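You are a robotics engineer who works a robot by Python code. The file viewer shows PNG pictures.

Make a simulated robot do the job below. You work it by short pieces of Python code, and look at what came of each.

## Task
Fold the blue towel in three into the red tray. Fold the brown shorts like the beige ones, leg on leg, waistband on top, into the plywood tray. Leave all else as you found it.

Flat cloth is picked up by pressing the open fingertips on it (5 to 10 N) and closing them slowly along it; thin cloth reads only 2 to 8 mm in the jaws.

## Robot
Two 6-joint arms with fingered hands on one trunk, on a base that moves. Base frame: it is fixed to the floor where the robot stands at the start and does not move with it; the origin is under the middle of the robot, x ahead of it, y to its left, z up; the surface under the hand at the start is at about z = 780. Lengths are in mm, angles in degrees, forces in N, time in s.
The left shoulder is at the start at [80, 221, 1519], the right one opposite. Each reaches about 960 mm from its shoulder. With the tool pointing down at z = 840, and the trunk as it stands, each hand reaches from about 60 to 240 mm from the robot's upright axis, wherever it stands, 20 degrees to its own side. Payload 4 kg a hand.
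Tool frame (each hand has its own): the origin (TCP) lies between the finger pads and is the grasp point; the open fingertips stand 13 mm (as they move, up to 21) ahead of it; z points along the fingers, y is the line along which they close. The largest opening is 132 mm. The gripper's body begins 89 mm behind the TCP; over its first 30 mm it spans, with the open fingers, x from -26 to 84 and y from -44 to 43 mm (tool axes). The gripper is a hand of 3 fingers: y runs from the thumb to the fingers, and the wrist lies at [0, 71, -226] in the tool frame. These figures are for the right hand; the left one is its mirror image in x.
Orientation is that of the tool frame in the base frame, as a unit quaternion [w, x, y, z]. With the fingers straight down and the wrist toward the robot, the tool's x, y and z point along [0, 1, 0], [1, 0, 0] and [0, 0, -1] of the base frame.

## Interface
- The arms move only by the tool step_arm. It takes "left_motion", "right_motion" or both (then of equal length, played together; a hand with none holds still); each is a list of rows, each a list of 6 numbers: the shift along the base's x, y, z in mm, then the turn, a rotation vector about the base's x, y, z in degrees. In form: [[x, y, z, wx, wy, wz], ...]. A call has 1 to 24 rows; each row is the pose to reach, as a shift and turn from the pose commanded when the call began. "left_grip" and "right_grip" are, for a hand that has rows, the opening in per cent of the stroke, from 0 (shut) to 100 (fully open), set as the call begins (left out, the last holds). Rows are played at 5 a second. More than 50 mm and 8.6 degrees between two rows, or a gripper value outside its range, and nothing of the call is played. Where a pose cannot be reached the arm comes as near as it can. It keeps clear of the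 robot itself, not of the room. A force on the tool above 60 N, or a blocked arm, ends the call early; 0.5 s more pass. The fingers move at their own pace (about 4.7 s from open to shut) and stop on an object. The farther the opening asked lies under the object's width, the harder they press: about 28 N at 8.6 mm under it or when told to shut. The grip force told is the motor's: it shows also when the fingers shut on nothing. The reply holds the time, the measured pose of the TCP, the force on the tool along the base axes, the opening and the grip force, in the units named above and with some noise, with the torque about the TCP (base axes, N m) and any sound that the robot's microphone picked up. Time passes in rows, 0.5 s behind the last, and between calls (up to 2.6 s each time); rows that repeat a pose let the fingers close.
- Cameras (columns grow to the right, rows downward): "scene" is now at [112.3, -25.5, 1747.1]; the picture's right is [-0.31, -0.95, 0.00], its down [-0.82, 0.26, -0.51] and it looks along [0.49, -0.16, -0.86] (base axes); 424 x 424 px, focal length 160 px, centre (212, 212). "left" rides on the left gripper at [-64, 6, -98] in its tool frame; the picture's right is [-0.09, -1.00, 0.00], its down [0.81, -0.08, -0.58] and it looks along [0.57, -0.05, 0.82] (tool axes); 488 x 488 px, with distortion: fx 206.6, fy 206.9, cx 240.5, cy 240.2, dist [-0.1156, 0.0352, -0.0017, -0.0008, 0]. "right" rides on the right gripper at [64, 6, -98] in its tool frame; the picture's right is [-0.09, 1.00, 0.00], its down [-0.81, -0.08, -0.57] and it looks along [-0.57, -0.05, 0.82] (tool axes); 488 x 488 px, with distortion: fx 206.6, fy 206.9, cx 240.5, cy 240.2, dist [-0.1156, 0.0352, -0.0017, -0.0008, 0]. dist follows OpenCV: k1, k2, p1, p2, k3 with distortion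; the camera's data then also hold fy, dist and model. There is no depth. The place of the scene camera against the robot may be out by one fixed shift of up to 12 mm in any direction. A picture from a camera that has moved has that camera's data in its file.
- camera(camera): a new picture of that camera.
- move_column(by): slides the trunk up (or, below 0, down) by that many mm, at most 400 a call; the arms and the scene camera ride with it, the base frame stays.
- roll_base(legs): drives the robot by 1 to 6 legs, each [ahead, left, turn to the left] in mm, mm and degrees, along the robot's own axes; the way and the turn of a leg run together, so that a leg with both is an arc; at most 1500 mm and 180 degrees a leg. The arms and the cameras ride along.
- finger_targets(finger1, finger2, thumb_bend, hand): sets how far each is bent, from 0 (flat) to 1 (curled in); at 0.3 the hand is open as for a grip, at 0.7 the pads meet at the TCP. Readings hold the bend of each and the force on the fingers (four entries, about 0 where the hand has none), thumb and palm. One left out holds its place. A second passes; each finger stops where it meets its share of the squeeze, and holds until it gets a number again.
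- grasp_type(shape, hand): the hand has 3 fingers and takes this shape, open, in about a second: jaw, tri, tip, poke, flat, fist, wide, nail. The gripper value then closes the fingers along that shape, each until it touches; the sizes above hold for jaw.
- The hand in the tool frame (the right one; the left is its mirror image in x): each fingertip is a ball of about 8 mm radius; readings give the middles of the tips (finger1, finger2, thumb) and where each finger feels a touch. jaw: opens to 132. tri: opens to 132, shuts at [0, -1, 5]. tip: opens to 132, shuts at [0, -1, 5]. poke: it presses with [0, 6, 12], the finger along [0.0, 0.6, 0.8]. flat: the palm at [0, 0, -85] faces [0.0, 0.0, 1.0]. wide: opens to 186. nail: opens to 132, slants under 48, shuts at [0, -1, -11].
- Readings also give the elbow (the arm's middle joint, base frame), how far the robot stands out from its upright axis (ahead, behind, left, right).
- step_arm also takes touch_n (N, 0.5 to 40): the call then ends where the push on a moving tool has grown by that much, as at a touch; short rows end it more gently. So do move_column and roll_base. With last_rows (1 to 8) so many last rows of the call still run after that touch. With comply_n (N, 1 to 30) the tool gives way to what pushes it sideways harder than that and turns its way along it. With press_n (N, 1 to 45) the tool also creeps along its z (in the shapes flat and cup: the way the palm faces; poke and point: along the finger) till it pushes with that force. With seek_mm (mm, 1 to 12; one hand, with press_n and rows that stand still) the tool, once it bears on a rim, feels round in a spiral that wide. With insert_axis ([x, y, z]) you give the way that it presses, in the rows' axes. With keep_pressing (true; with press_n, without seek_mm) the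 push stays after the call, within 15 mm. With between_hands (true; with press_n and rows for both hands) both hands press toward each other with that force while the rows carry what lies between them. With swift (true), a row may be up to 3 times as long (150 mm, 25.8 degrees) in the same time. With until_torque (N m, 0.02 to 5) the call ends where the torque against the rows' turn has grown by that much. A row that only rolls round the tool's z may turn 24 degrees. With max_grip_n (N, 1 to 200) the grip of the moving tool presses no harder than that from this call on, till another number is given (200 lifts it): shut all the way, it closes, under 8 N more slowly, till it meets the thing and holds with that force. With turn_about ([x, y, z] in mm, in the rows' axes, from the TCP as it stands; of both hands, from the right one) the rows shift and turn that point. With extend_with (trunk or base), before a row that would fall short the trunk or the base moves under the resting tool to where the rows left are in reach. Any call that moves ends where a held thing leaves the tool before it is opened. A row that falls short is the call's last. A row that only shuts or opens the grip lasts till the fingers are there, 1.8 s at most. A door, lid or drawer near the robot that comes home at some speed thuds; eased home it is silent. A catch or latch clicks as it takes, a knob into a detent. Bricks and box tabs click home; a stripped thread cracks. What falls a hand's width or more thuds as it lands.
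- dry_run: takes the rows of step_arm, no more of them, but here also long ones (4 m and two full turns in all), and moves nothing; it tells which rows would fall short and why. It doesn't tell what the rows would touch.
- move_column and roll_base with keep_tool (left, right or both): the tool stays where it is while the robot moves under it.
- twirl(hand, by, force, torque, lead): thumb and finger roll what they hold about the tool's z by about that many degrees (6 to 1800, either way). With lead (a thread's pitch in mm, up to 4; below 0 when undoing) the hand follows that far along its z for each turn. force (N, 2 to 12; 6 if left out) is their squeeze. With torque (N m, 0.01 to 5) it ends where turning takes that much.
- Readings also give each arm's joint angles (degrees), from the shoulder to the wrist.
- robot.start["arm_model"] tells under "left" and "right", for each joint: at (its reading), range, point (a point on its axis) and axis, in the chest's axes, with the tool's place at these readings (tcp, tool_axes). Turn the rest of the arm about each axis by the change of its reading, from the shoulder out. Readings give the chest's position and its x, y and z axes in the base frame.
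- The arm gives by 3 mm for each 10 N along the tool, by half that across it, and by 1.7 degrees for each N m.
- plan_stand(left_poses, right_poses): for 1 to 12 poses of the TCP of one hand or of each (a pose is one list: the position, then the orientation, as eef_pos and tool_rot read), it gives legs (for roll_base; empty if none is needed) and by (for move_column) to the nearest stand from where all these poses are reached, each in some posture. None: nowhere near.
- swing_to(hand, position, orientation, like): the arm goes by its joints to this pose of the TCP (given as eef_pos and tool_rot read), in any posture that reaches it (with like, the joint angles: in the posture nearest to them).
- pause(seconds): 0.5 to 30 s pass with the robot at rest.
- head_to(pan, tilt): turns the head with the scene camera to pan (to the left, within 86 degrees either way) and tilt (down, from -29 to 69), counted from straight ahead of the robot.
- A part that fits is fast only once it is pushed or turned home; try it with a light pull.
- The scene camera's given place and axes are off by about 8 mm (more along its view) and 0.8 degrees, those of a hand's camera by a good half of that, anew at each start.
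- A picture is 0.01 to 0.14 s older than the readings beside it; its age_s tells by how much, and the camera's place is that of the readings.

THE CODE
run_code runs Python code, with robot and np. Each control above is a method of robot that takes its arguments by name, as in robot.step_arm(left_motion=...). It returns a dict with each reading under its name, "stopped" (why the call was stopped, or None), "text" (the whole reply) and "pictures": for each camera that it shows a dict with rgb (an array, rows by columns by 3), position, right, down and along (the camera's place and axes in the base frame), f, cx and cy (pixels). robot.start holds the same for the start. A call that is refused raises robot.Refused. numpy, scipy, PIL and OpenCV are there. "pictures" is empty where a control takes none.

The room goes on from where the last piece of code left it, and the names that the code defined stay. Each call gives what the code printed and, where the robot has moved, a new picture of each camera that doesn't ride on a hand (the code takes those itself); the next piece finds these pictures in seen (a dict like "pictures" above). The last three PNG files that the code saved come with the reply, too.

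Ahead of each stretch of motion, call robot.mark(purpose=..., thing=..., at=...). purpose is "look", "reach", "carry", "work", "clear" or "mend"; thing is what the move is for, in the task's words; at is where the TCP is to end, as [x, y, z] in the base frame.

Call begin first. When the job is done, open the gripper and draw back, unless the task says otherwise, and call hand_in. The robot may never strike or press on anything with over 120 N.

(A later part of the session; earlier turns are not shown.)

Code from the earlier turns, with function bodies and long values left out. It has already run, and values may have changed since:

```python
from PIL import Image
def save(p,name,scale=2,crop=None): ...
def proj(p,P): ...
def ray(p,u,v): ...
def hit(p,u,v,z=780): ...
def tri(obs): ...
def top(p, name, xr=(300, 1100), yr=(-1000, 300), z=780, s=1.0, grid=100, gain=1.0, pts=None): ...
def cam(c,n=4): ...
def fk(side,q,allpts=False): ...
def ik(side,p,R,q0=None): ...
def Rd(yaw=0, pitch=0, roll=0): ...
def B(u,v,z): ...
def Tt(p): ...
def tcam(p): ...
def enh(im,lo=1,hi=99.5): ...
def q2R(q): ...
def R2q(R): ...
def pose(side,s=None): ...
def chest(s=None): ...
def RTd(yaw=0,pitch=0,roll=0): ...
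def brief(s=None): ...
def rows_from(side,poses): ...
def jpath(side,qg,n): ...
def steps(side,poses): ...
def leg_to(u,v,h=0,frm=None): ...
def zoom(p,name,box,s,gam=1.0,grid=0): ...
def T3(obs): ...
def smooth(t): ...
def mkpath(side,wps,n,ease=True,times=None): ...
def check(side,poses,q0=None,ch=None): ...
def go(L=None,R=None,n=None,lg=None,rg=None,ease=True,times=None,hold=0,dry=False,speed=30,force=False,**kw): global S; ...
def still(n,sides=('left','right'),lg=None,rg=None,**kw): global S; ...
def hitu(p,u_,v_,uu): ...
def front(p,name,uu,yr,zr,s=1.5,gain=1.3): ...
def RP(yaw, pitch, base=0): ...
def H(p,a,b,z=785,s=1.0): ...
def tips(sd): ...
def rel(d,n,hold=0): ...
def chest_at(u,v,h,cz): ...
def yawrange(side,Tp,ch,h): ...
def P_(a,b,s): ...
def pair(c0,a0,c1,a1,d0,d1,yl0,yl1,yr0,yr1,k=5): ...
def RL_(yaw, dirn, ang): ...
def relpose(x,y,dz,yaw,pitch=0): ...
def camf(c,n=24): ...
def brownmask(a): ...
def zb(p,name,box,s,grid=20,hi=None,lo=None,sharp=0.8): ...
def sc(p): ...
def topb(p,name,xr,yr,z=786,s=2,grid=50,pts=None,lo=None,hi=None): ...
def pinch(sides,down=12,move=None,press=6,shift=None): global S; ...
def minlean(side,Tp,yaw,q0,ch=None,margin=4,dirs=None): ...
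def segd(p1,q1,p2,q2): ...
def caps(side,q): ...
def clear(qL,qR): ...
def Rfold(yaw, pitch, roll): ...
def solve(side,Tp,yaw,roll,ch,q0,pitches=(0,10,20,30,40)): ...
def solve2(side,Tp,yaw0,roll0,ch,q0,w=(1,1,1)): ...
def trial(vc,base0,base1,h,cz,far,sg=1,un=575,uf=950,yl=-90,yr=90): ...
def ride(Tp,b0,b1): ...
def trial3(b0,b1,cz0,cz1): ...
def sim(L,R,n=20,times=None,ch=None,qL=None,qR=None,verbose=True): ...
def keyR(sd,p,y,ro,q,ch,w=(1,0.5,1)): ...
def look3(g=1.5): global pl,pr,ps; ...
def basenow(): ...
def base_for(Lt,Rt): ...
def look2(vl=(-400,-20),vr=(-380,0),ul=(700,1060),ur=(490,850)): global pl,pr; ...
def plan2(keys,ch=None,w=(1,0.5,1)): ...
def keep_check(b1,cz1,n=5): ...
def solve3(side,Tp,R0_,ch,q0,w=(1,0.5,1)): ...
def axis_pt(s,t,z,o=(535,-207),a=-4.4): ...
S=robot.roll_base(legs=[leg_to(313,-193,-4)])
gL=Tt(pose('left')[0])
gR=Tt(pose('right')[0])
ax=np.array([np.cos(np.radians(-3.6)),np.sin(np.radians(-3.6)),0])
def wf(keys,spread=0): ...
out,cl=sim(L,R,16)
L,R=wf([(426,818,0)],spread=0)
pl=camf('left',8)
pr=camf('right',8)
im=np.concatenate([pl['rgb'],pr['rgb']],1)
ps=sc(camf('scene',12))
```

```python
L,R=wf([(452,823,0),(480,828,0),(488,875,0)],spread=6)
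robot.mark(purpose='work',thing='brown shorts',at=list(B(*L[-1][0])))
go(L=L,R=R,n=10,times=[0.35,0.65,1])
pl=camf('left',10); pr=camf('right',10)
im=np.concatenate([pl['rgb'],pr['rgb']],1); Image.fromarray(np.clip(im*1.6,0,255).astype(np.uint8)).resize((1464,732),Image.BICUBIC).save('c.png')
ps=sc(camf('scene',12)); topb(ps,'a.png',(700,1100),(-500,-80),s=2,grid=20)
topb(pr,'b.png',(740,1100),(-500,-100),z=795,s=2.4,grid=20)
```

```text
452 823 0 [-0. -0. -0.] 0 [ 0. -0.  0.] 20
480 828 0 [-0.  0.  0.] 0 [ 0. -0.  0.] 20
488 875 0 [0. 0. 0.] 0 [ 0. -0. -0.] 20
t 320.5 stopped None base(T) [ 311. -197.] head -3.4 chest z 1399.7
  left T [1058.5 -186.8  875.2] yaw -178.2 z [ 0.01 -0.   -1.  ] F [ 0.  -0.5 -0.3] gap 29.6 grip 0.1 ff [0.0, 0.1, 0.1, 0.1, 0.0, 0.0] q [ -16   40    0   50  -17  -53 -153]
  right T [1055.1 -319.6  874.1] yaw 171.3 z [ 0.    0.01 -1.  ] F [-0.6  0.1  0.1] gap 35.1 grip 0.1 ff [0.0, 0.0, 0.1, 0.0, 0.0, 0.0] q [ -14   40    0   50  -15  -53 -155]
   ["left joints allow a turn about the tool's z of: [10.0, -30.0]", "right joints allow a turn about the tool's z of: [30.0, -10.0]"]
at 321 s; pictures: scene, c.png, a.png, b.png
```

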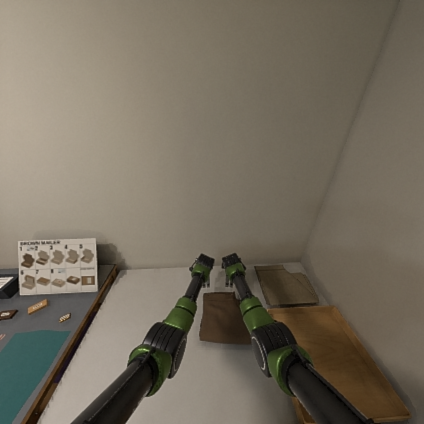

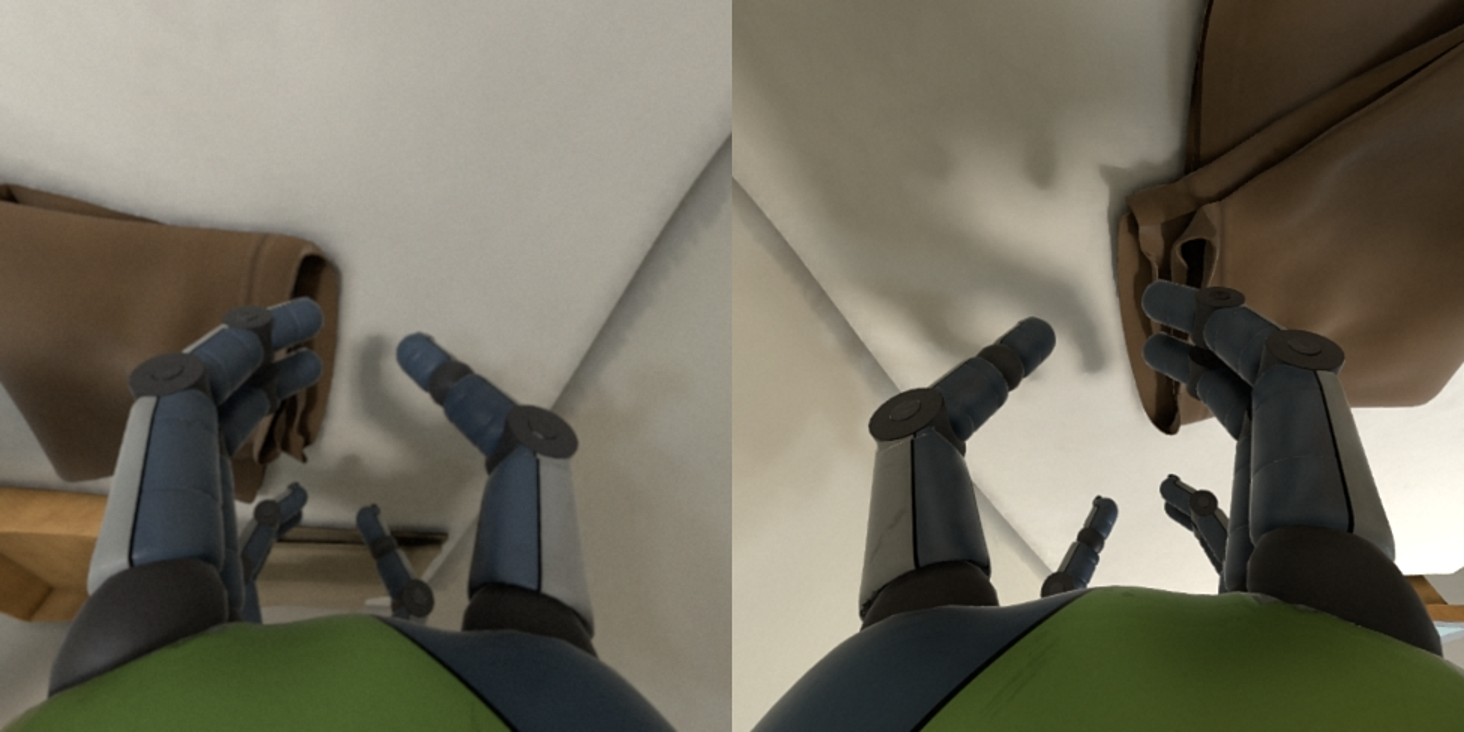

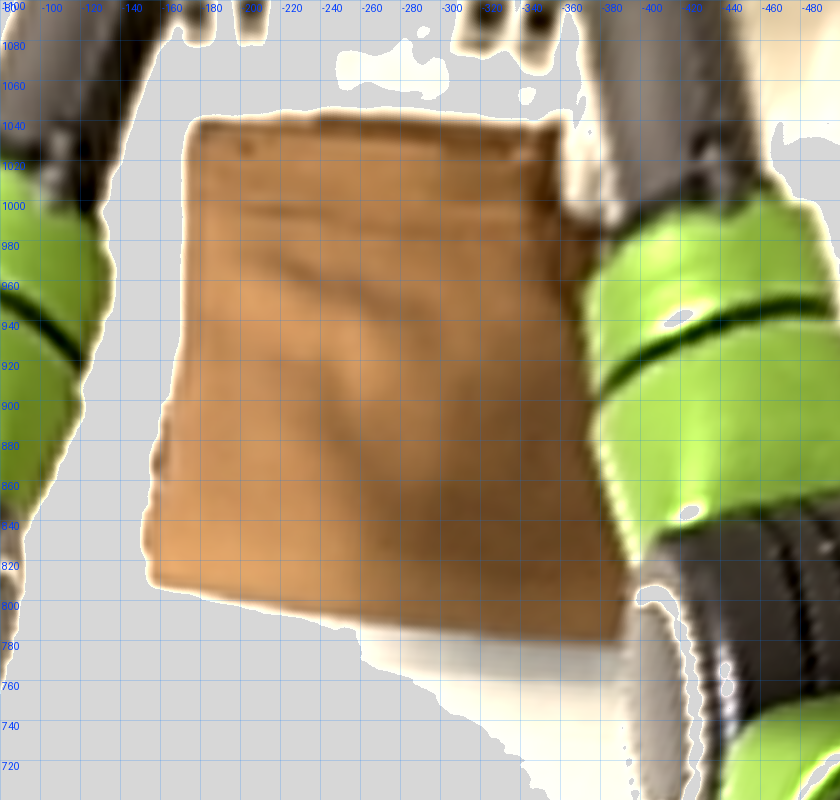

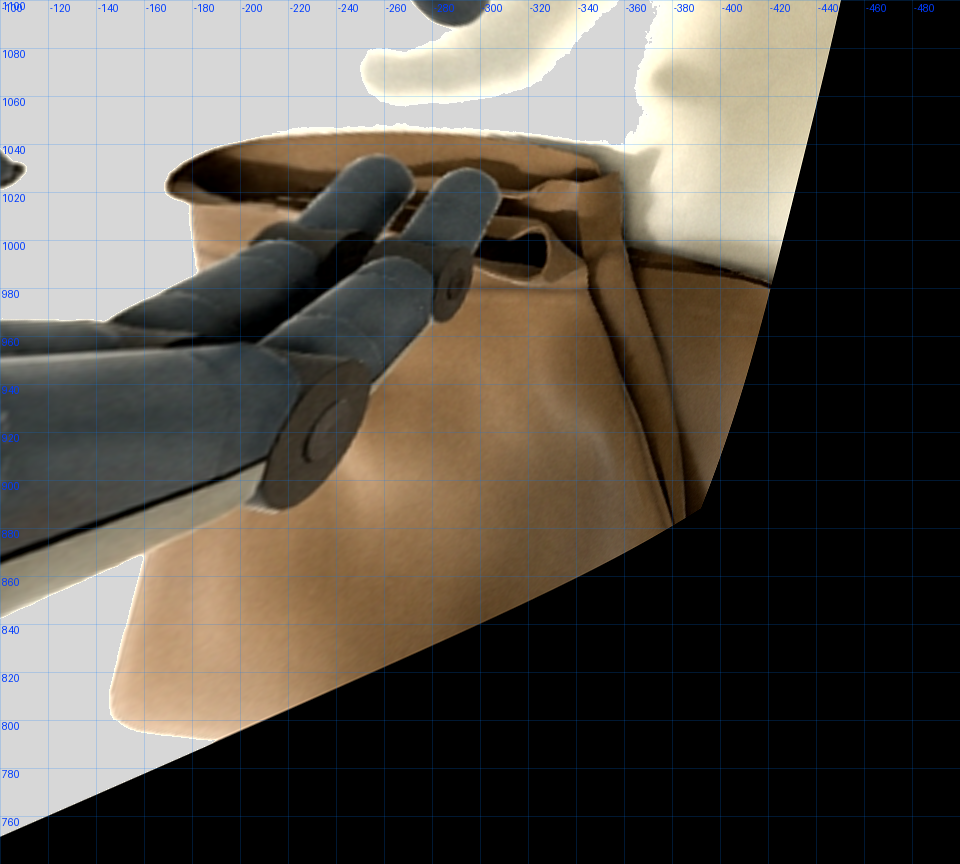

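```python
top(tcam(ps),'a.png',(500,980),(-920,-440),z=820,s=2,grid=20,gain=1.5)
top(tcam(ps),'b.png',(500,980),(-920,-440),z=790,s=2,grid=20,gain=1.5)
def trial4(b,cz,yl,yr,vL=-568,vR=-768,show=False):
    ch_=chest_at(*b,cz); out=[]
    ql=np.array([-20,30,0,70,-20,-60,-140 if abs(yl)>90 else 0]); qr=np.array([-20,30,0,70,-20,-60,-150 if abs(yr)>90 else 0])
    for u,z,pit in [(625,815,25),(740,930,30),(815,980,35),(885,1040,40),(885,1095,45)]:
        Rl,ql,e,rv=solve3('left',(u+10,vL,z),RP(yl,pit),ch_,ql,w=(0.7,0.3,1)); Rr,qr,e2,rv2=solve3('right',(u-10,vR,z),RP(yr,pit),ch_,qr,w=(0.7,0.3,1))
        out.append('%s%s %s%s c%d'%('!' if e>2 else '',rv.round().astype(int).tolist(),'!' if e2>2 else '',rv2.round().astype(int).tolist(),clear(ql,qr)))
        if show: print(ql.round(),qr.round())
    return ' | '.join(out)
for b in [(300,-190,-35),(300,-190,-45),(310,-200,-25)]:
    for yl,yr in [(-180,165),(-5,-5)]:
        print(b,yl,yr,trial4(b,1400,yl,yr))
```

```text
(300, -190, -35) -180 165 [1, 23, -2] [-22, 10, -27] c-20 | [0, 0, 0] [-15, -14, -24] c-5 | [0, 0, 0] [-4, -8, -24] c0 | [0, 0, 0] [4, -3, -20] c15 | [0, 0, 0] [10, 1, -18] c25
(300, -190, -35) -5 -5 [0, 0, 0] [-4, -19, 0] c18 | [-1, -3, 0] [-1, -8, 0] c10 | [-1, -8, 0] [0, -2, 0] c12 | [-2, -10, 0] [0, 0, 0] c14 | [-2, -15, 0] [0, -2, 0] c17
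(300, -190, -45) -180 165 [-2, 10, -1] [-19, 11, -26] c-39 | [0, 0, 0] [-14, -13, -24] c-3 | [0, 0, 0] [-2, -32, -2] c106 | [0, 0, 0] [-1, -15, 0] c89 | [0, 0, 0] [0, -5, 0] c72
(300, -190, -45) -5 -5 [0, 0, 0] [-3, -17, 0] c17 | [-3, -9, 0] [-1, -5, 0] c12 | [-3, -14, 0] [0, 0, 0] c17 | [-3, -16, 0] [0, 0, 0] c19 | [-3, -21, 0] [0, 0, 0] c24
(310, -200, -25) -180 165 [-1, 2, 0] [-28, 4, -24] c-54 | [0, 0, 0] [-6, -35, -6] c97 | [0, 0, 0] [-1, -14, 0] c78 | [0, 0, 0] [0, -1, 0] c64 | [0, 0, 0] [0, 0, 0] c63
(310, -200, -25) -5 -5 [-3, -2, 0] [-8, -18, -1] c14 | [0, 0, 0] [-1, -11, 0] c14 | [0, -1, 0] [-1, -10, 0] c12 | [0, -3, 0] [-1, -8, 0] c11 | [-1, -11, 0] [-1, -12, 0] c11
at 321 s; pictures: a.png, b.png
```

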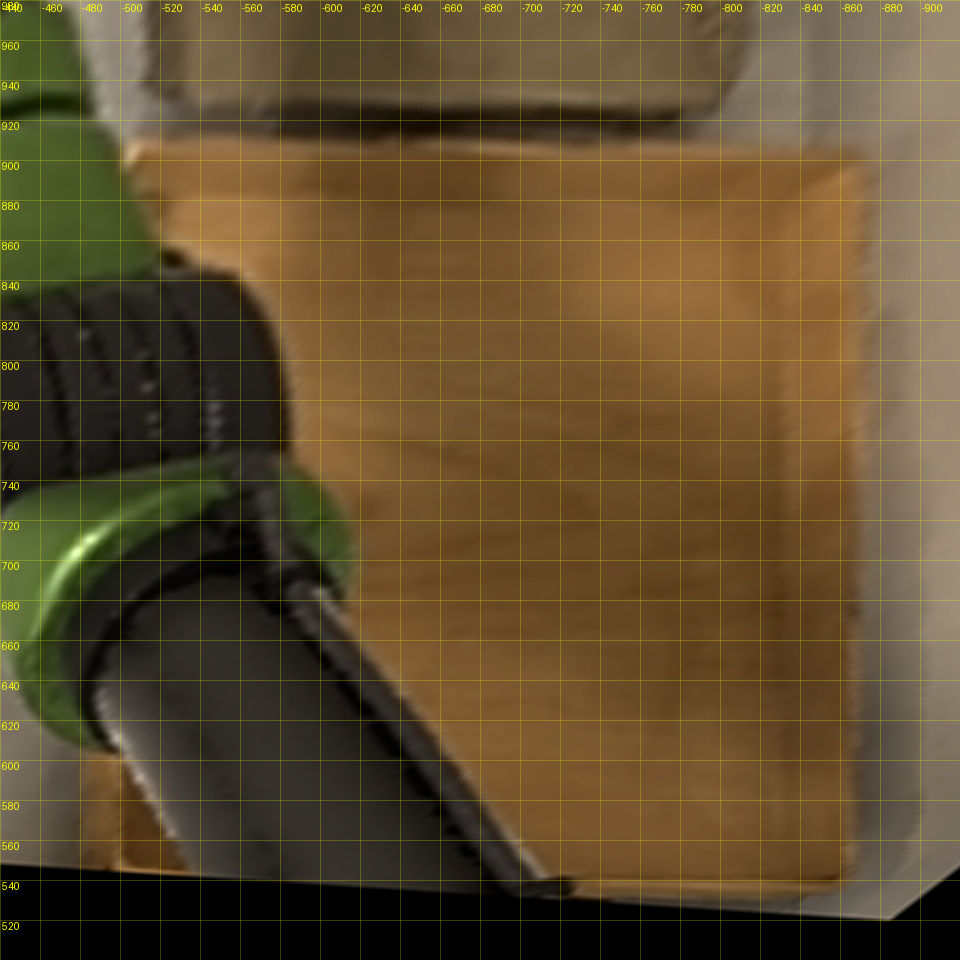

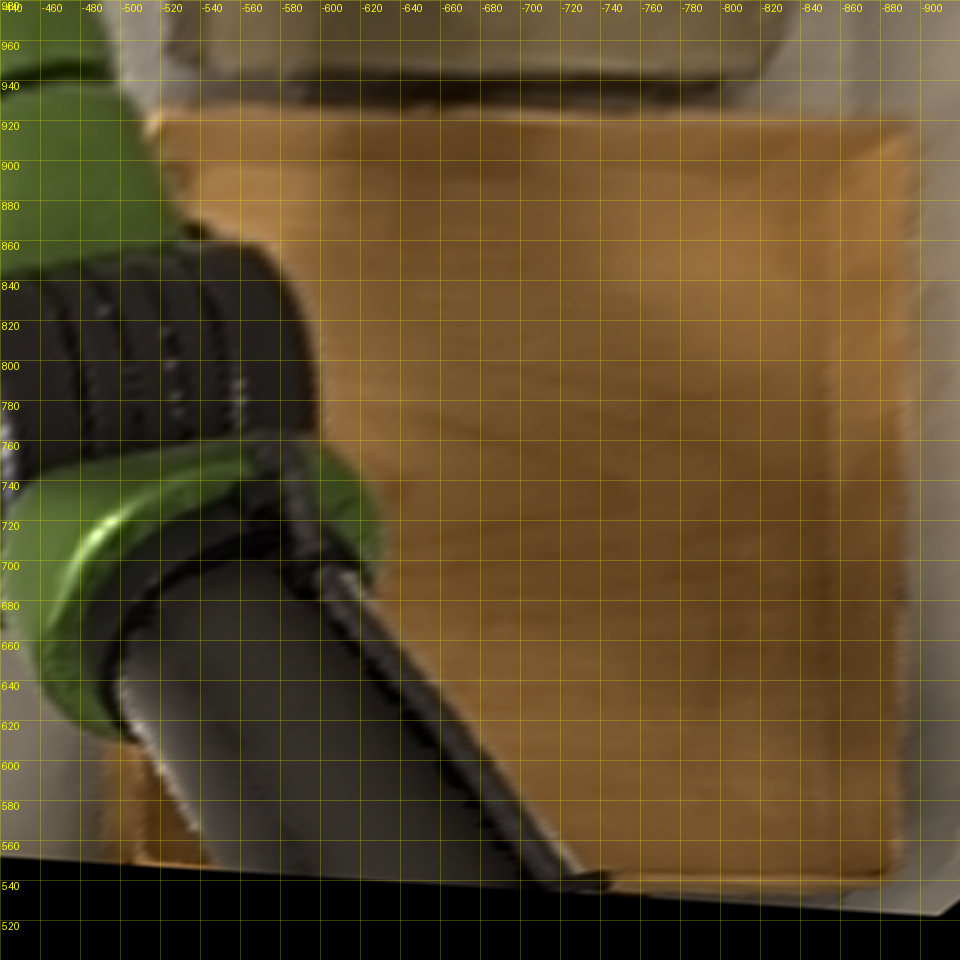

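```python
def trial5(b,cz,show=False,yl=-8,yr=-5):
    ch_=chest_at(*b,cz); out=[]
    ql=np.array([-20,30,0,70,-20,-100,0]); qr=np.array([-20,30,0,70,-20,-100,0])
    for u,v,z,pit,wp in [(812,-290,800,8,3),(880,-297,950,25,.3),(900,-320,1085,45,.3),(885,-500,1095,45,.3),(880,-668,1090,45,.3),(815,-668,980,35,.3),(740,-668,930,30,.3),(625,-668,815,20,.3)]:
        Rl,ql,e,rv=solve3('left',(u+10,v+110,z),RP(yl,pit),ch_,ql,w=(0.7 if wp<1 else 3,wp,1)); Rr,qr,e2,rv2=solve3('right',(u-10,v-110,z),RP(yr,pit),ch_,qr,w=(0.7 if wp<1 else 3,wp,1))
        out.append('%s%s%s%s c%d'%('!' if e>2 else '',rv.round().astype(int).tolist(),'!' if e2>2 else '',rv2.round().astype(int).tolist(),clear(ql,qr)))
        if show: print(ql.round(),qr.round())
    return ' | '.join(out).replace(', ',',')
for b,cz_ in [((311,-197,-15),1400),((310,-197,-25),1400),((305,-195,-32),1400),((310,-197,-25),1440),((305,-195,-32),1440),((310,-197,-20),1440)]:
    print(b,cz_,trial5(b,cz_))
```

```text
(311, -197, -15) 1400 [-4,-7,32][1,-8,-31] c35 | [-2,-23,0][1,-20,0] c35 | [-1,-22,0][0,-17,0] c34 | [-2,-22,0][-1,-19,0] c33 | [-2,-8,-1][-1,-15,0] c33 | [0,0,0][-1,-13,0] c32 | [0,0,0][-2,-13,0] c31 | [0,0,0][0,-1,0] c29
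(310, -197, -25) 1400 [-4,-8,33][1,-6,-24] c33 | [-2,-24,0][0,-17,0] c34 | [-1,-22,0][0,-15,0] c36 | [-3,-25,0][-1,-16,0] c36 | [-2,-13,0][-1,-11,0] c32 | [-1,-6,0][-1,-9,0] c30 | [0,-2,0][-1,-11,0] c30 | [0,0,0][0,-1,0] c30
(305, -195, -32) 1400 [-4,-9,33][0,-2,-13] c31 | [-2,-23,0][0,-15,0] c35 | [-1,-22,0][0,-12,0] c37 | [-3,-26,-1][0,-14,0] c38 | [-2,-17,0][0,-5,0] c36 | [-2,-10,0][0,-5,0] c33 | [-2,-7,0][-1,-8,0] c31 | [0,0,0][0,0,0] c30
(310, -197, -25) 1440 [-3,-6,19][0,0,0] c30 | [-1,-18,0][0,-11,0] c33 | [-1,-17,0][0,-10,0] c35 | [-2,-19,0][0,-11,0] c35 | [-1,-5,0][0,-4,0] c31 | [0,0,0][0,-1,0] c30 | [0,0,0][0,-3,0] c30 | [0,0,0][0,0,0] c30
(305, -195, -32) 1440 [-3,-7,19][0,0,0] c29 | [-1,-18,0][-13,20,-11] c42 | [-1,-17,0][-60,2,-45] c-61 | [-2,-20,0][-70,9,-50] c-83 | [-1,-10,0][3,25,1] c29 | [0,0,0][3,22,1] c45 | [0,0,0][4,30,0] c28 | [0,0,0][2,17,0] c30
(310, -197, -20) 1440 [-2,-6,18][0,-2,-5] c29 | [-1,-18,0][0,-12,0] c33 | [-1,-17,0][0,-11,0] c34 | [-2,-18,0][-1,-13,0] c34 | [-1,-5,0][-1,-7,0] c32 | [0,0,0][0,-4,0] c30 | [0,0,0][-1,-4,0] c30 | [0,0,0][0,0,0] c30
at 321 s; pictures: none, as the robot has not moved
```

```python
for b,cz_ in [((311,-197,-3.4),1470),((311,-197,-3.4),1490),((311,-197,-15),1470),((310,-197,-20),1470),((310,-197,-20),1490),((310,-197,-25),1490)]:
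    print(b,cz_,trial5(b,cz_))
trial5((310,-197,-20),1480,show=True)
```

```text
(311, -197, -3.4) 1470 [0,0,0][0,-3,-4] c29 | [-1,-11,0][0,-11,0] c31 | [-1,-10,0][0,-9,0] c32 | [-1,-7,0][-1,-12,0] c31 | [-2,-6,-1][-1,-8,0] c33 | [-2,-4,0][0,-2,0] c33 | [-1,-2,0][0,0,0] c31 | [-9,-9,0][0,0,0] c5
(311, -197, -3.4) 1490 [0,0,0][0,0,0] c29 | [0,-7,0][0,-8,0] c30 | [-1,-8,0][0,-7,0] c32 | [0,-4,0][-1,-9,0] c31 | [-4,-7,-1][0,-5,0] c36 | [-4,-6,-1][0,0,0] c36 | [-3,-5,0][0,0,0] c35 | [-13,-10,-1][0,0,0] c12
(311, -197, -15) 1470 [-1,-2,4][0,0,0] c29 | [-1,-13,0][0,-9,0] c32 | [-1,-12,0][0,-8,0] c33 | [-1,-12,0][0,-10,0] c32 | [-2,-7,-1][0,-4,0] c34 | [0,0,0][0,0,0] c30 | [0,0,0][0,0,0] c30 | [-1,-2,0][0,0,0] c32
(310, -197, -20) 1470 [-1,-3,6][0,0,0] c29 | [-1,-13,0][0,-7,0] c32 | [-1,-13,0][0,-7,0] c34 | [-2,-13,0][0,-8,0] c33 | [-2,-7,-1][0,-2,0] c34 | [0,0,0][0,0,0] c30 | [0,0,0][0,0,0] c30 | [0,0,0][0,0,0] c30
(310, -197, -20) 1490 [0,0,0][0,0,0] c29 | [-1,-10,0][0,-4,0] c32 | [-1,-10,0][0,-4,0] c33 | [-1,-10,0][0,-6,0] c33 | [-2,-5,-1][0,0,0] c34 | [0,0,0][0,0,0] c30 | [0,0,0][0,0,0] c30 | [-1,-1,0][0,0,0] c31
(310, -197, -25) 1490 [0,-1,1][0,0,0] c29 | [-1,-10,0][0,24,0] c51 | [-1,-10,0][-63,4,-43] c-69 | [-1,-12,0][-74,11,-47] c-86 | [-2,-6,-1][3,32,0] c30 | [0,0,0][4,17,2] c45 | [0,0,0][1,7,0] c33 | [0,0,0][0,0,0] c30
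[  -3.    9.    0.   74.    9. -112.   19.] [ -23.   29.    0.   43.    5. -104.    7.]
[  -7.    2.    0.  105.   -3. -112.   20.] [ -22.   20.    0.   83.    4. -112.    7.]
[ -14.    3.    0.  121.  -14. -112.   22.] [ -19.   16.    0.  106.    4. -112.    5.]
[ -33.   19.    0.  101.  -17. -112.   40.] [   3.   19.    0.  103.    8. -112.  -16.]
[ -42.   42.    0.   64.  -13. -102.   52.] [  18.   34.    0.   80.    7. -111.  -32.]
[-42.  42.   0.  50.   2. -99.  56.] [  20.   28.    0.   75.   -1. -109.  -36.]
[-47.  38.   0.  51.   7. -97.  61.] [  24.   20.    0.   79.   -5. -109.  -41.]
[-54.  41.   0.  25.  18. -77.  61.] [ 30.  13.   0.  71. -13. -99. -46.]
at 321 s; pictures: none, as the robot has not moved
```

```python
for b,cz_ in [((311,-197,-3.4),1430),((311,-197,-3.4),1475),((312,-180,-12),1480),((305,-165,-20),1485),((305,-165,-25),1490)]:
    print(b,cz_,trial5(b,cz_))
print(robot.start['text'][-900:])
```

```text
(311, -197, -3.4) 1430 [-2,-4,16][1,-8,-21] c28 | [-1,-17,0][9,-16,-3] c46 | [-1,-16,0][0,-15,0] c33 | [-1,-13,0][-1,-17,0] c31 | [-4,-9,-1][-1,-14,0] c34 | [0,-1,0][-1,-10,0] c31 | [0,0,0][-1,-9,0] c30 | [-3,-4,0][0,0,0] c10
(311, -197, -3.4) 1475 [0,0,0][0,-2,-2] c29 | [-1,-10,0][0,-10,0] c31 | [-1,-10,0][0,-9,0] c32 | [-1,-6,0][-1,-11,0] c31 | [-2,-5,-1][-1,-7,0] c33 | [-2,-5,0][0,-1,0] c34 | [-1,-3,0][0,0,0] c32 | [-10,-9,-1][0,0,0] c6
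(312, -180, -12) 1480 [0,0,0][0,0,0] c29 | [-1,-10,0][0,-8,0] c31 | [-1,-11,0][0,-7,0] c33 | [-1,-8,0][0,-9,0] c31 | [-2,-3,0][0,-3,0] c33 | [-1,-1,0][0,0,0] c31 | [0,0,0][0,0,0] c30 | [-8,-7,0][0,0,0] c24
(305, -165, -20) 1485 [0,0,0][0,0,0] c29 | [-1,-10,0][-18,-4,-4] c5 | [-1,-11,0][0,-5,0] c33 | [-1,-9,0][0,-5,0] c32 | [0,-1,0][0,0,0] c31 | [0,0,0][0,0,0] c30 | [0,0,0][0,0,0] c30 | [-7,-6,0][0,0,0] c41
(305, -165, -25) 1490 [0,0,0][0,0,0] c29 | [-1,-10,0][0,23,0] c50 | [-1,-10,0][-62,7,-43] c-66 | [-1,-10,0][-68,18,-46] c-87 | [-1,-2,0][3,23,1] c35 | [0,0,0][0,1,0] c30 | [0,0,0][0,0,0] c30 | [-4,-4,0][0,0,0] c36
rtips: [[-11.9, 73.5, 5.1], [12.2, 74.2, 5.1], [0.0, -74.8, 3.3]]
left_joint angles: [-4.4, 54.7, 0.0, 21.2, 3.1, -115.7, 4.8]
left_elbow: [407.0, 195.0, 1333.0]
right_eef_pos: [574.1, -365.4, 899.6]
right_tool_rot: [-0.001, 0.707, 0.707, -0.001]
right_ft_force: [0.0, 0.0, 0.0]
right_torque: [0.0, 0.0, 0.0]
right_finger_gap: 131.8
right_grasp_force: 0.1
right_shape: jaw
right_bend: [0.3, 0.3, 0.3]
right_finger forces: [0.0, 0.1, 0.1, 0.1, 0.0, 0.0]
right_fingertips: [[11.7, 74.0, 4.6], [-12.2, 73.8, 5.5], [-0.3, -75.1, 3.3]]
right_joint angles: [14.4, 36.5, 0.0, 40.8, -10.2, -115.9, -15.7]
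right_elbow: [326.0, -284.0, 1240.0]
trunk travel left (down, up): [-771.0, 69.0]
robot x, y, heading: [0.2, 0.8, 0.3]
stands out: [790.0, 290.0, 300.0, 410.0]
chest position: [5.7, -0.8, 1518.7]
chest axes: [[1.0, 0.0, -0.0038], [0.0, 1.0, 0.0006], [0.0038, -0.0006, 1.0]]
head pan, tilt: [-18.0, 58.9]
at 321 s; pictures: none, as the robot has not moved
```

```python
robot.mark(purpose='reach',thing='brown shorts',at=list(B(820,-180,850)))
S=robot.move_column(by=84)
S=robot.roll_base(legs=[leg_to(308,-168,-16)]); brief()
ps=sc(camf('scene',16)); topb(ps,'a.png',(700,1100),(-500,-80),z=795,s=2,grid=20)
L=[((965,-200,930),RP(-135,3)),((900,-130,900),RP(-90,5)),((845,-150,875),RP(-48,8)),((818,-180,850),RP(-9,13))]
R=[((950,-470,935),RP(120,3)),((885,-480,905),RP(80,5)),((825,-440,880),RP(38,8)),((797,-398,850),RP(-3,12))]
out,cl=sim(L,R,24,times=[1,2,3,4])
```

```text
t 323.3 stopped None base(T) [ 309. -169.] head -16.0 chest z 1483.6
  left T [1039.8 -319.   959.1] yaw 169.4 z [ 0. -0. -1.] F [-0.4 -0.1  0.3] gap 29.6 grip 0.0 ff [0.0, 0.1, 0.0, 0.0, 0.0, 0.1] q [ -16   40    0   51  -17  -54 -153]
  right T [1008.5 -448.   957.6] yaw 158.8 z [ 0.    0.01 -1.  ] F [-0.2 -0.4 -0.3] gap 35.1 grip 0.1 ff [0.0, 0.1, 0.0, 0.0, 0.0, 0.0] q [ -14   40    0   50  -15  -53 -155]
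errL [ 0  0  0  0  0  0  0  0  0  0  0  0  0  2 17 28 35 36 35 31 26 20 13  7]
errR [0 0 0 0 0 0 0 0 0 0 0 0 0 0 0 0 0 0 4 7 8 6 4 1]
clear [ 27  32  38  44  50  55  59  69  82  96 106 110 109 106 106 105 105 108
 102  81  63  48  36  28]
qL [ -13.   10.    0.   80.    8. -115.   22.] qR [ -16.   18.    0.   69.    2. -115.    3.]
at 323 s; pictures: scene, a.png
```

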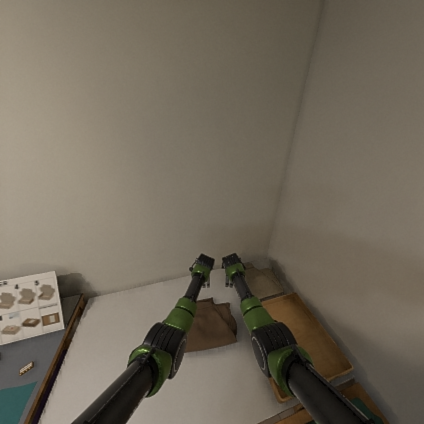

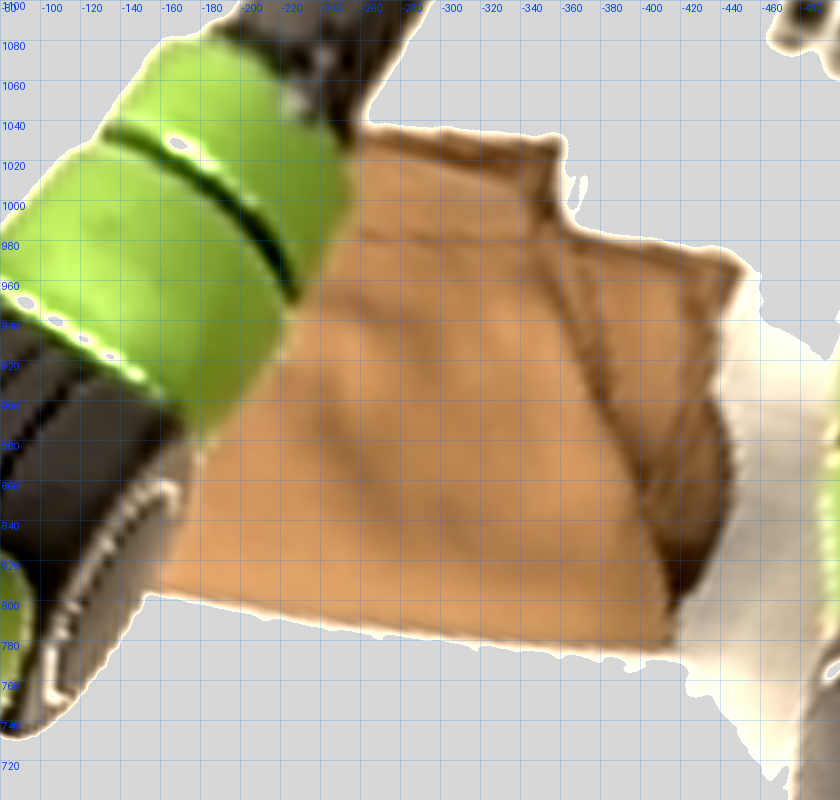

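```python
def keys3(sd,ks,w=(1,0.3,1),q=None):
    q=S[sd+'_joint angles'] if q is None else q; out=[]
    for p,R_ in ks:
        R2,q,e,rv=solve3(sd,p,R_,chest(),q,w=w); out.append((p,R2)); print(sd,p,round(e),rv.round(),q.round())
    return out
L=keys3('left',[((975,-215,925),RP(-145,3)),((915,-150,890),RP(-100,6)),((855,-155,862),RP(-55,12)),((817,-177,842),RP(-10,13))])
R=keys3('right',[((950,-470,930),RP(118,3)),((890,-475,895),RP(78,6)),((830,-435,865),RP(38,10)),((793,-387,842),RP(-3,12))])
out,cl=sim(L,R,24,times=[1,2,3,4])
if min(cl)>3 and go(L=L,R=R,n=24,times=[1,2,3,4],ease=False,lg=36,rg=36):
    pl=camf('left',12); pr=camf('right',12); print(tips('left'),tips('right'))
    topb(pl,'a.png',(720,940),(-300,-80),z=792,s=4,grid=20,pts=tips('left')+tips('right'))
    topb(pr,'b.png',(700,920),(-490,-270),z=792,s=4,grid=20,pts=tips('left')+tips('right'))
    im=np.concatenate([pl['rgb'],pr['rgb']],1); Image.fromarray(np.clip(im*1.5,0,255).astype(np.uint8)).resize((1464,732),Image.BICUBIC).save('c.png')
```

```text
left (975, -215, 925) 0 [0. 0. 0.] [ -15.   25.    0.   69.  -39.  -76. -110.]
left (915, -150, 890) 0 [ 0. -0.  0.] [ -13.   18.    0.   74.  -41. -100.  -73.]
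left (855, -155, 862) 0 [-0. -7. -0.] [ -16.    9.    0.   82.  -25. -112.  -23.]
left (817, -177, 842) 0 [-0. -5.  0.] [ -14.    7.    0.   83.    5. -112.   22.]
right (950, -470, 930) 0 [-0. -0. -0.] [ -16.   33.    0.   56.  -37.  -70. -111.]
right (890, -475, 895) 0 [0. 0. 0.] [-16.  29.   0.  58. -39. -91. -75.]
right (830, -435, 865) 0 [ 0.  0. -0.] [ -17.   23.    0.   64.  -24. -109.  -38.]
right (793, -387, 842) 0 [ 0. -3. -0.] [ -17.   16.    0.   71.    3. -112.    5.]
errL [0 0 0 0 0 0 0 0 0 0 0 0 0 0 0 0 0 0 0 0 0 0 0 0]
errR [0 0 0 0 0 0 0 0 0 0 0 0 0 0 0 0 0 0 0 0 0 0 0 0]
clear [26 31 36 41 45 49 52 59 69 78 85 86 90 90 87 84 83 86 89 72 55 41 30 21]
qL [ -14.    7.    0.   83.    5. -112.   22.] qR [ -17.   16.    0.   71.    3. -112.    5.]
DRY 24 left hand would fall short: row 24 (row 24: joint 6 at its end (1 is at the shoulder); short by 2.0 mm and 165.0 degrees; another posture of the arm reaches the last pose; with extend_with the robot looks for a place from which the rows are in reach)
left fingertips at the last pose, as now bent (base frame): [[779.0, -362.0, 844.0], [788.0, -340.0, 845.0], [742.0, -334.0, 832.0]]
right fingertips at the last pose, as now bent (base frame): [[722.0, -538.0, 844.0], [716.0, -561.0, 844.0], [670.0, -537.0, 832.0]]
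at 323 s; pictures: scene
```

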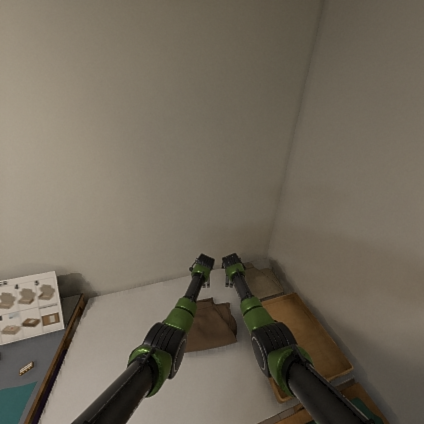

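```python
L=keys3('left',[((975,-215,925),RP(-146,3)),((915,-150,890),RP(-102,6)),((855,-155,862),RP(-59,12)),((817,-177,842),RP(-16,13))])
out,cl=sim(L,R,24,times=[1,2,3,4])
if min(cl)>3 and go(L=L,R=R,n=24,times=[1,2,3,4],ease=False,lg=36,rg=36):
    pl=camf('left',12); pr=camf('right',12); print(tips('left'),tips('right'))
    topb(pl,'a.png',(720,940),(-300,-80),z=792,s=4,grid=20,pts=tips('left')+tips('right'))
    topb(pr,'b.png',(700,920),(-490,-270),z=792,s=4,grid=20,pts=tips('left')+tips('right'))
    im=np.concatenate([pl['rgb'],pr['rgb']],1); Image.fromarray(np.clip(im*1.5,0,255).astype(np.uint8)).resize((1464,732),Image.BICUBIC).save('c.png')
```

```text
left (975, -215, 925) 0 [0. 0. 0.] [ -15.   25.    0.   70.  -39.  -76. -111.]
left (915, -150, 890) 0 [-0. -0.  0.] [-13.  18.   0.  75. -41. -99. -75.]
left (855, -155, 862) 0 [-0. -6. -0.] [ -16.   10.    0.   81.  -27. -112.  -27.]
left (817, -177, 842) 0 [-0. -6.  0.] [ -15.    6.    0.   84.    1. -112.   17.]
errL [0 0 0 0 0 0 0 0 0 0 0 0 0 0 0 0 0 0 0 0 0 0 0 0]
errR [0 0 0 0 0 0 0 0 0 0 0 0 0 0 0 0 0 0 0 0 0 0 0 0]
clear [26 31 36 41 46 50 53 61 70 79 85 87 90 88 85 82 79 83 86 76 59 45 33 23]
qL [ -15.    6.    0.   84.    1. -112.   17.] qR [ -17.   16.    0.   71.    3. -112.    5.]
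t 328.7 stopped None base(T) [ 309. -169.] head -16.0 chest z 1483.6
  left T [ 816.1 -176.8  842.7] yaw -16.5 z [ 0.33 -0.   -0.95] F [ 0.7 -1.   0.4] gap 47.2 grip 0.1 ff [0.0, 0.1, 0.0, 0.0, 0.1, 0.0] q [ -15    6    0   84    2 -112   17]
  right T [ 791.3 -386.5  843.1] yaw -3.2 z [ 0.26  0.   -0.97] F [-0.7 -0.2  0.5] gap 47.6 grip 0.1 ff [0.0, 0.1, 0.0, 0.0, 0.0, 0.0] q [ -18   15    0   72    3 -113    5]
   ["left joints allow a turn about the tool's z of: [190.0, -150.0]", "right joints allow a turn about the tool's z of: [170.0, -180.0]"]
[array([ 843.71344833, -196.44662935,  846.66666813]), array([ 848.42106897, -174.00323313,  848.8351409 ]), array([ 786.96489904, -167.74995828,  828.21122927])] [array([ 824.31985107, -376.67949874,  846.29500846]), array([ 823.2652411 , -400.35575076,  846.04423356]), array([ 761.4088455 , -384.39083508,  831.07066382])]
at 329 s; pictures: scene, a.png, b.png, c.png
```

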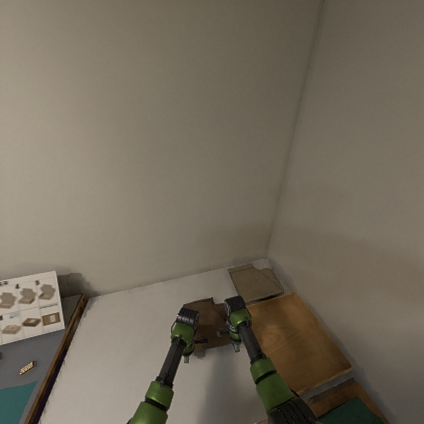

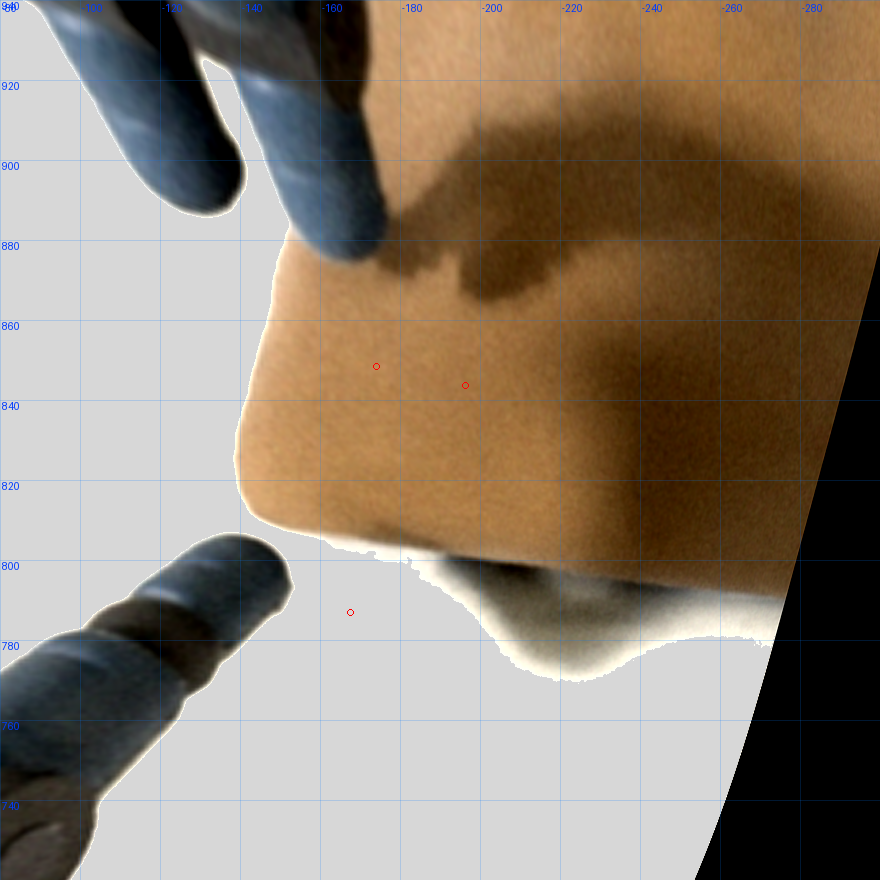

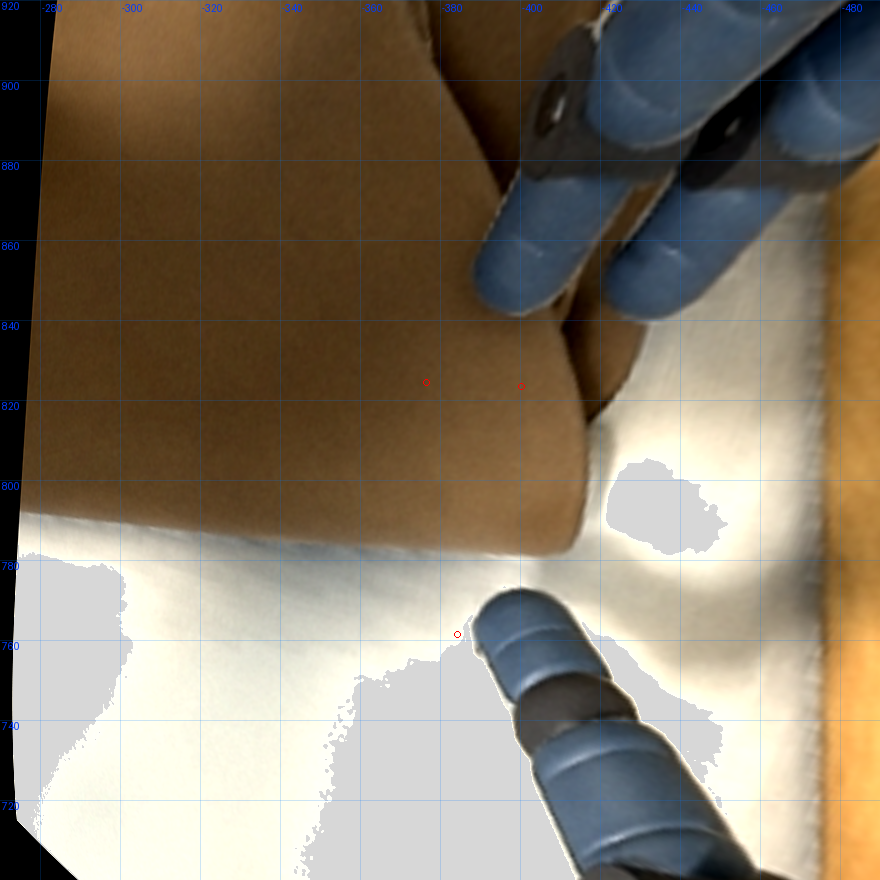

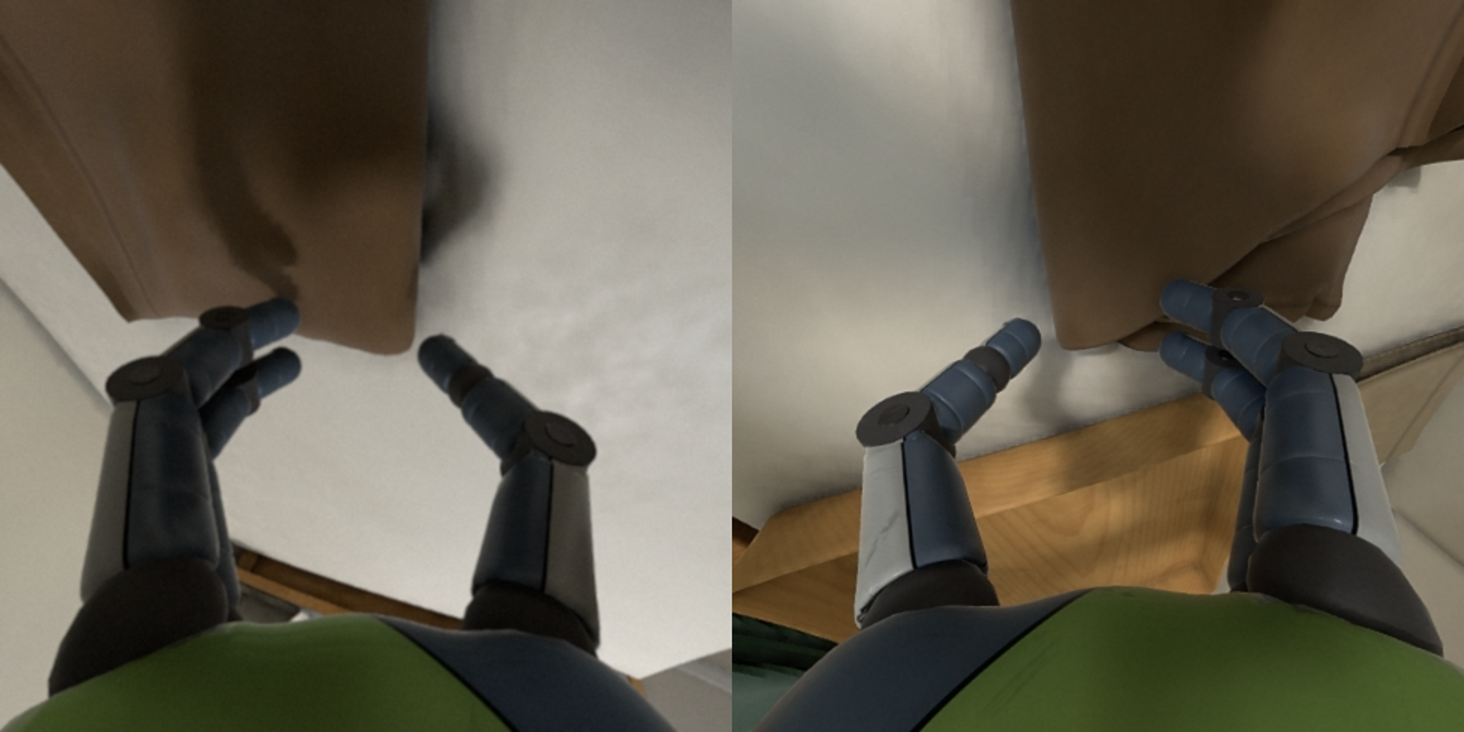

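```python
L=keys3('left',[((820,-178,811),RP(-9,9))],w=(3,1,3)); R=keys3('right',[((798,-385,811),RP(-3,8))],w=(3,1,3))
out,cl=sim(L,R,5)
robot.mark(purpose='reach',thing='brown shorts',at=list(B(842,-180,801)))
if min(cl)>3 and go(L=L,R=R,n=4):
    print(tips('left'),tips('right'))
    pl=camf('left',6); pr=camf('right',6)
    im=np.concatenate([pl['rgb'],pr['rgb']],1); Image.fromarray(np.clip(im*1.5,0,255).astype(np.uint8)).resize((1464,732),Image.BICUBIC).save('c.png')
```

```text
left (820, -178, 811) 0 [-0. -0.  0.] [ -11.   14.    0.   68.    9. -112.   20.]
right (798, -385, 811) 0 [-0.  0. -0.] [ -18.   24.    0.   52.    3. -109.    5.]
errL [0 0 0 0 0]
errR [0 0 0 0 0]
clear [22 20 19 18 17]
qL [ -11.   14.    0.   68.    9. -112.   20.] qR [ -18.   24.    0.   52.    3. -109.    5.]
t 330.6 stopped None base(T) [ 309. -169.] head -16.0 chest z 1483.6
  left T [ 820.4 -178.2  811.5] yaw -9.2 z [ 0.16 -0.   -0.99] F [-0.1 -0.7  1.1] gap 47.6 grip 0.1 ff [0.0, 0.0, 0.0, 0.0, 0.1, 0.0] q [ -11   13    0   70    9 -112   20]
  right T [ 798.8 -385.2  810.8] yaw -3.0 z [ 0.14 -0.   -0.99] F [-0.4  0.9  1. ] gap 47.6 grip 0.1 ff [0.1, 0.0, 0.0, 0.0, 0.1, 0.1] q [ -18   23    0   55    3 -109    5]
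   ["left joints allow a turn about the tool's z of: [190.0, -150.0]", "right joints allow a turn about the tool's z of: [170.0, -180.0]"]
[array([ 850.3345818 , -194.59548788,  811.03454012]), array([ 852.75516434, -171.70930412,  812.00065261]), array([ 788.40972236, -172.94595761,  802.02845206])] [array([ 831.9531173 , -375.35585654,  810.16604702]), array([ 830.90584539, -399.03375799,  810.18035526]), array([ 767.73126056, -383.1942184 ,  802.21914823])]
at 331 s; pictures: scene, c.png
```

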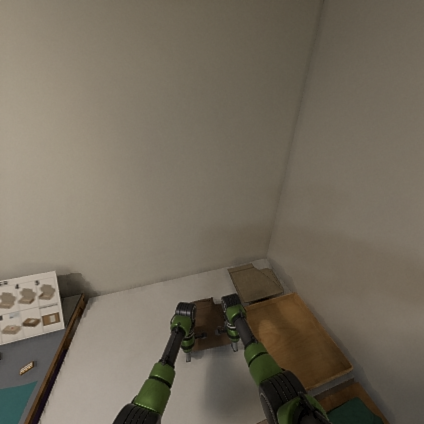

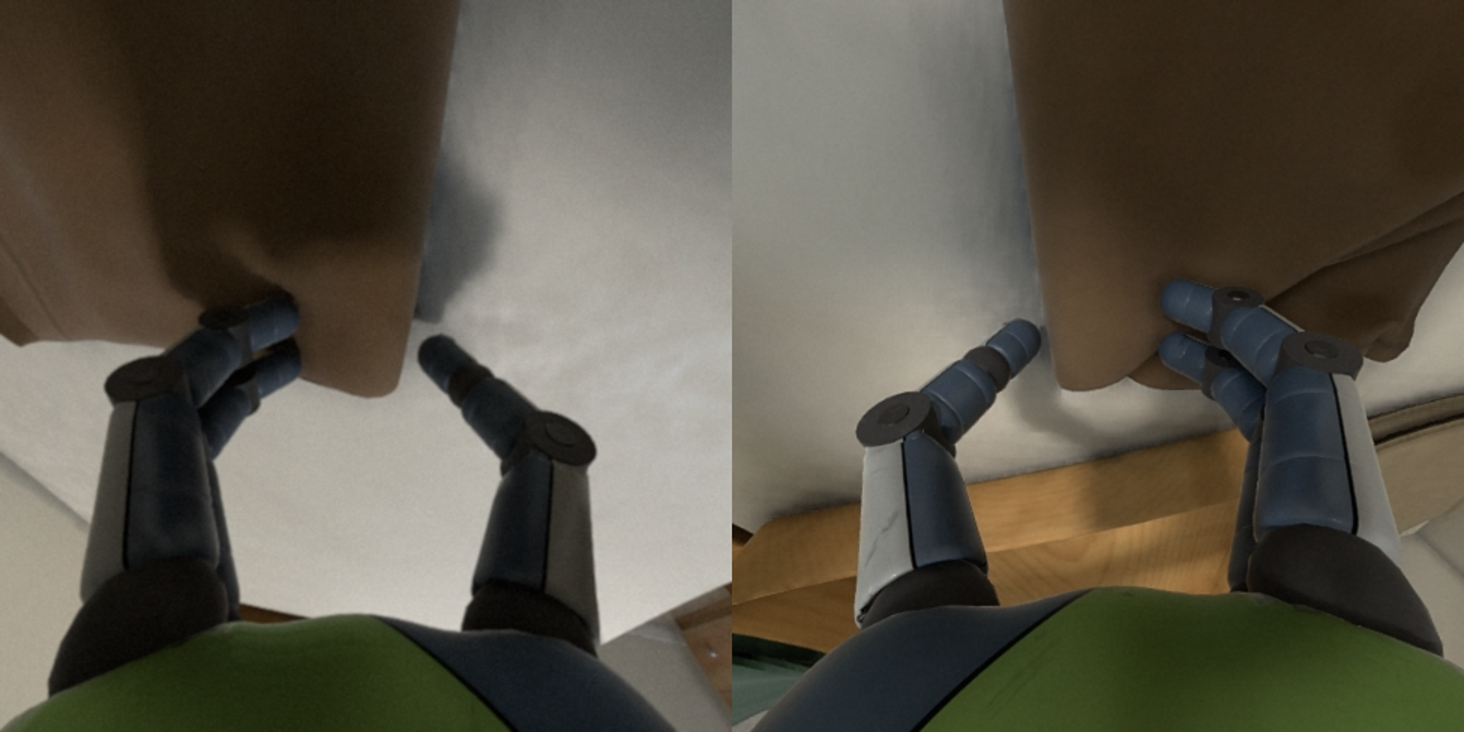

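```python
pinch(('left','right'),down=11,move={'left':0.8,'right':0.8},press=6,shift={'right':(0,3),'left':(1,0)})
pl=camf('left',6); pr=camf('right',6)
im=np.concatenate([pl['rgb'],pr['rgb']],1); Image.fromarray(np.clip(im*1.6,0,255).astype(np.uint8)).resize((1464,732),Image.BICUBIC).save('c.png')
```

```text
t 332.3 stopped None base(T) [ 309. -169.] head -16.0 chest z 1483.7
  left T [ 820.7 -178.2  801.1] yaw -9.3 z [ 0.16 -0.   -0.99] F [ 0.5 -0.6  2.6] gap 48.4 grip 0.0 ff [0.0, 0.1, 0.1, 0.0, 0.1, 0.1] q [ -11   13    0   68    9 -110   20]
  right T [ 799.2 -382.4  800. ] yaw -3.1 z [ 0.15 -0.   -0.99] F [-0.2 -1.   2.1] gap 47.6 grip 0.1 ff [0.0, 0.0, 0.0, 0.0, 0.0, 0.0] q [ -18   24    0   51    3 -107    5]
   ["left joints allow a turn about the tool's z of: [190.0, -150.0]", "right joints allow a turn about the tool's z of: [170.0, -180.0]"]
t 335.1 stopped None base(T) [ 309. -169.] head -16.0 chest z 1483.7
  left T [ 839.2 -181.4  803.1] yaw -9.2 z [ 0.16 -0.   -0.99] F [-0.1 -1.4  8.5] gap 8.2 grip 27.6 ff [0.0, 0.1, 0.0, 0.1, 0.0, 0.0] q [ -11   17    0   63    8 -109   19]
  right T [ 816.2 -382.7  800.2] yaw -3.0 z [ 0.15 -0.   -0.99] F [-1.7  0.7  5.7] gap 9.0 grip 27.5 ff [0.0, 0.1, 0.1, 0.0, 0.0, 0.0] q [ -18   29    0   44    3 -104    5]
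   ["left joints allow a turn about the tool's z of: [190.0, -150.0]", "right joints allow a turn about the tool's z of: [170.0, -180.0]"]
at 336 s; pictures: scene, c.png
```

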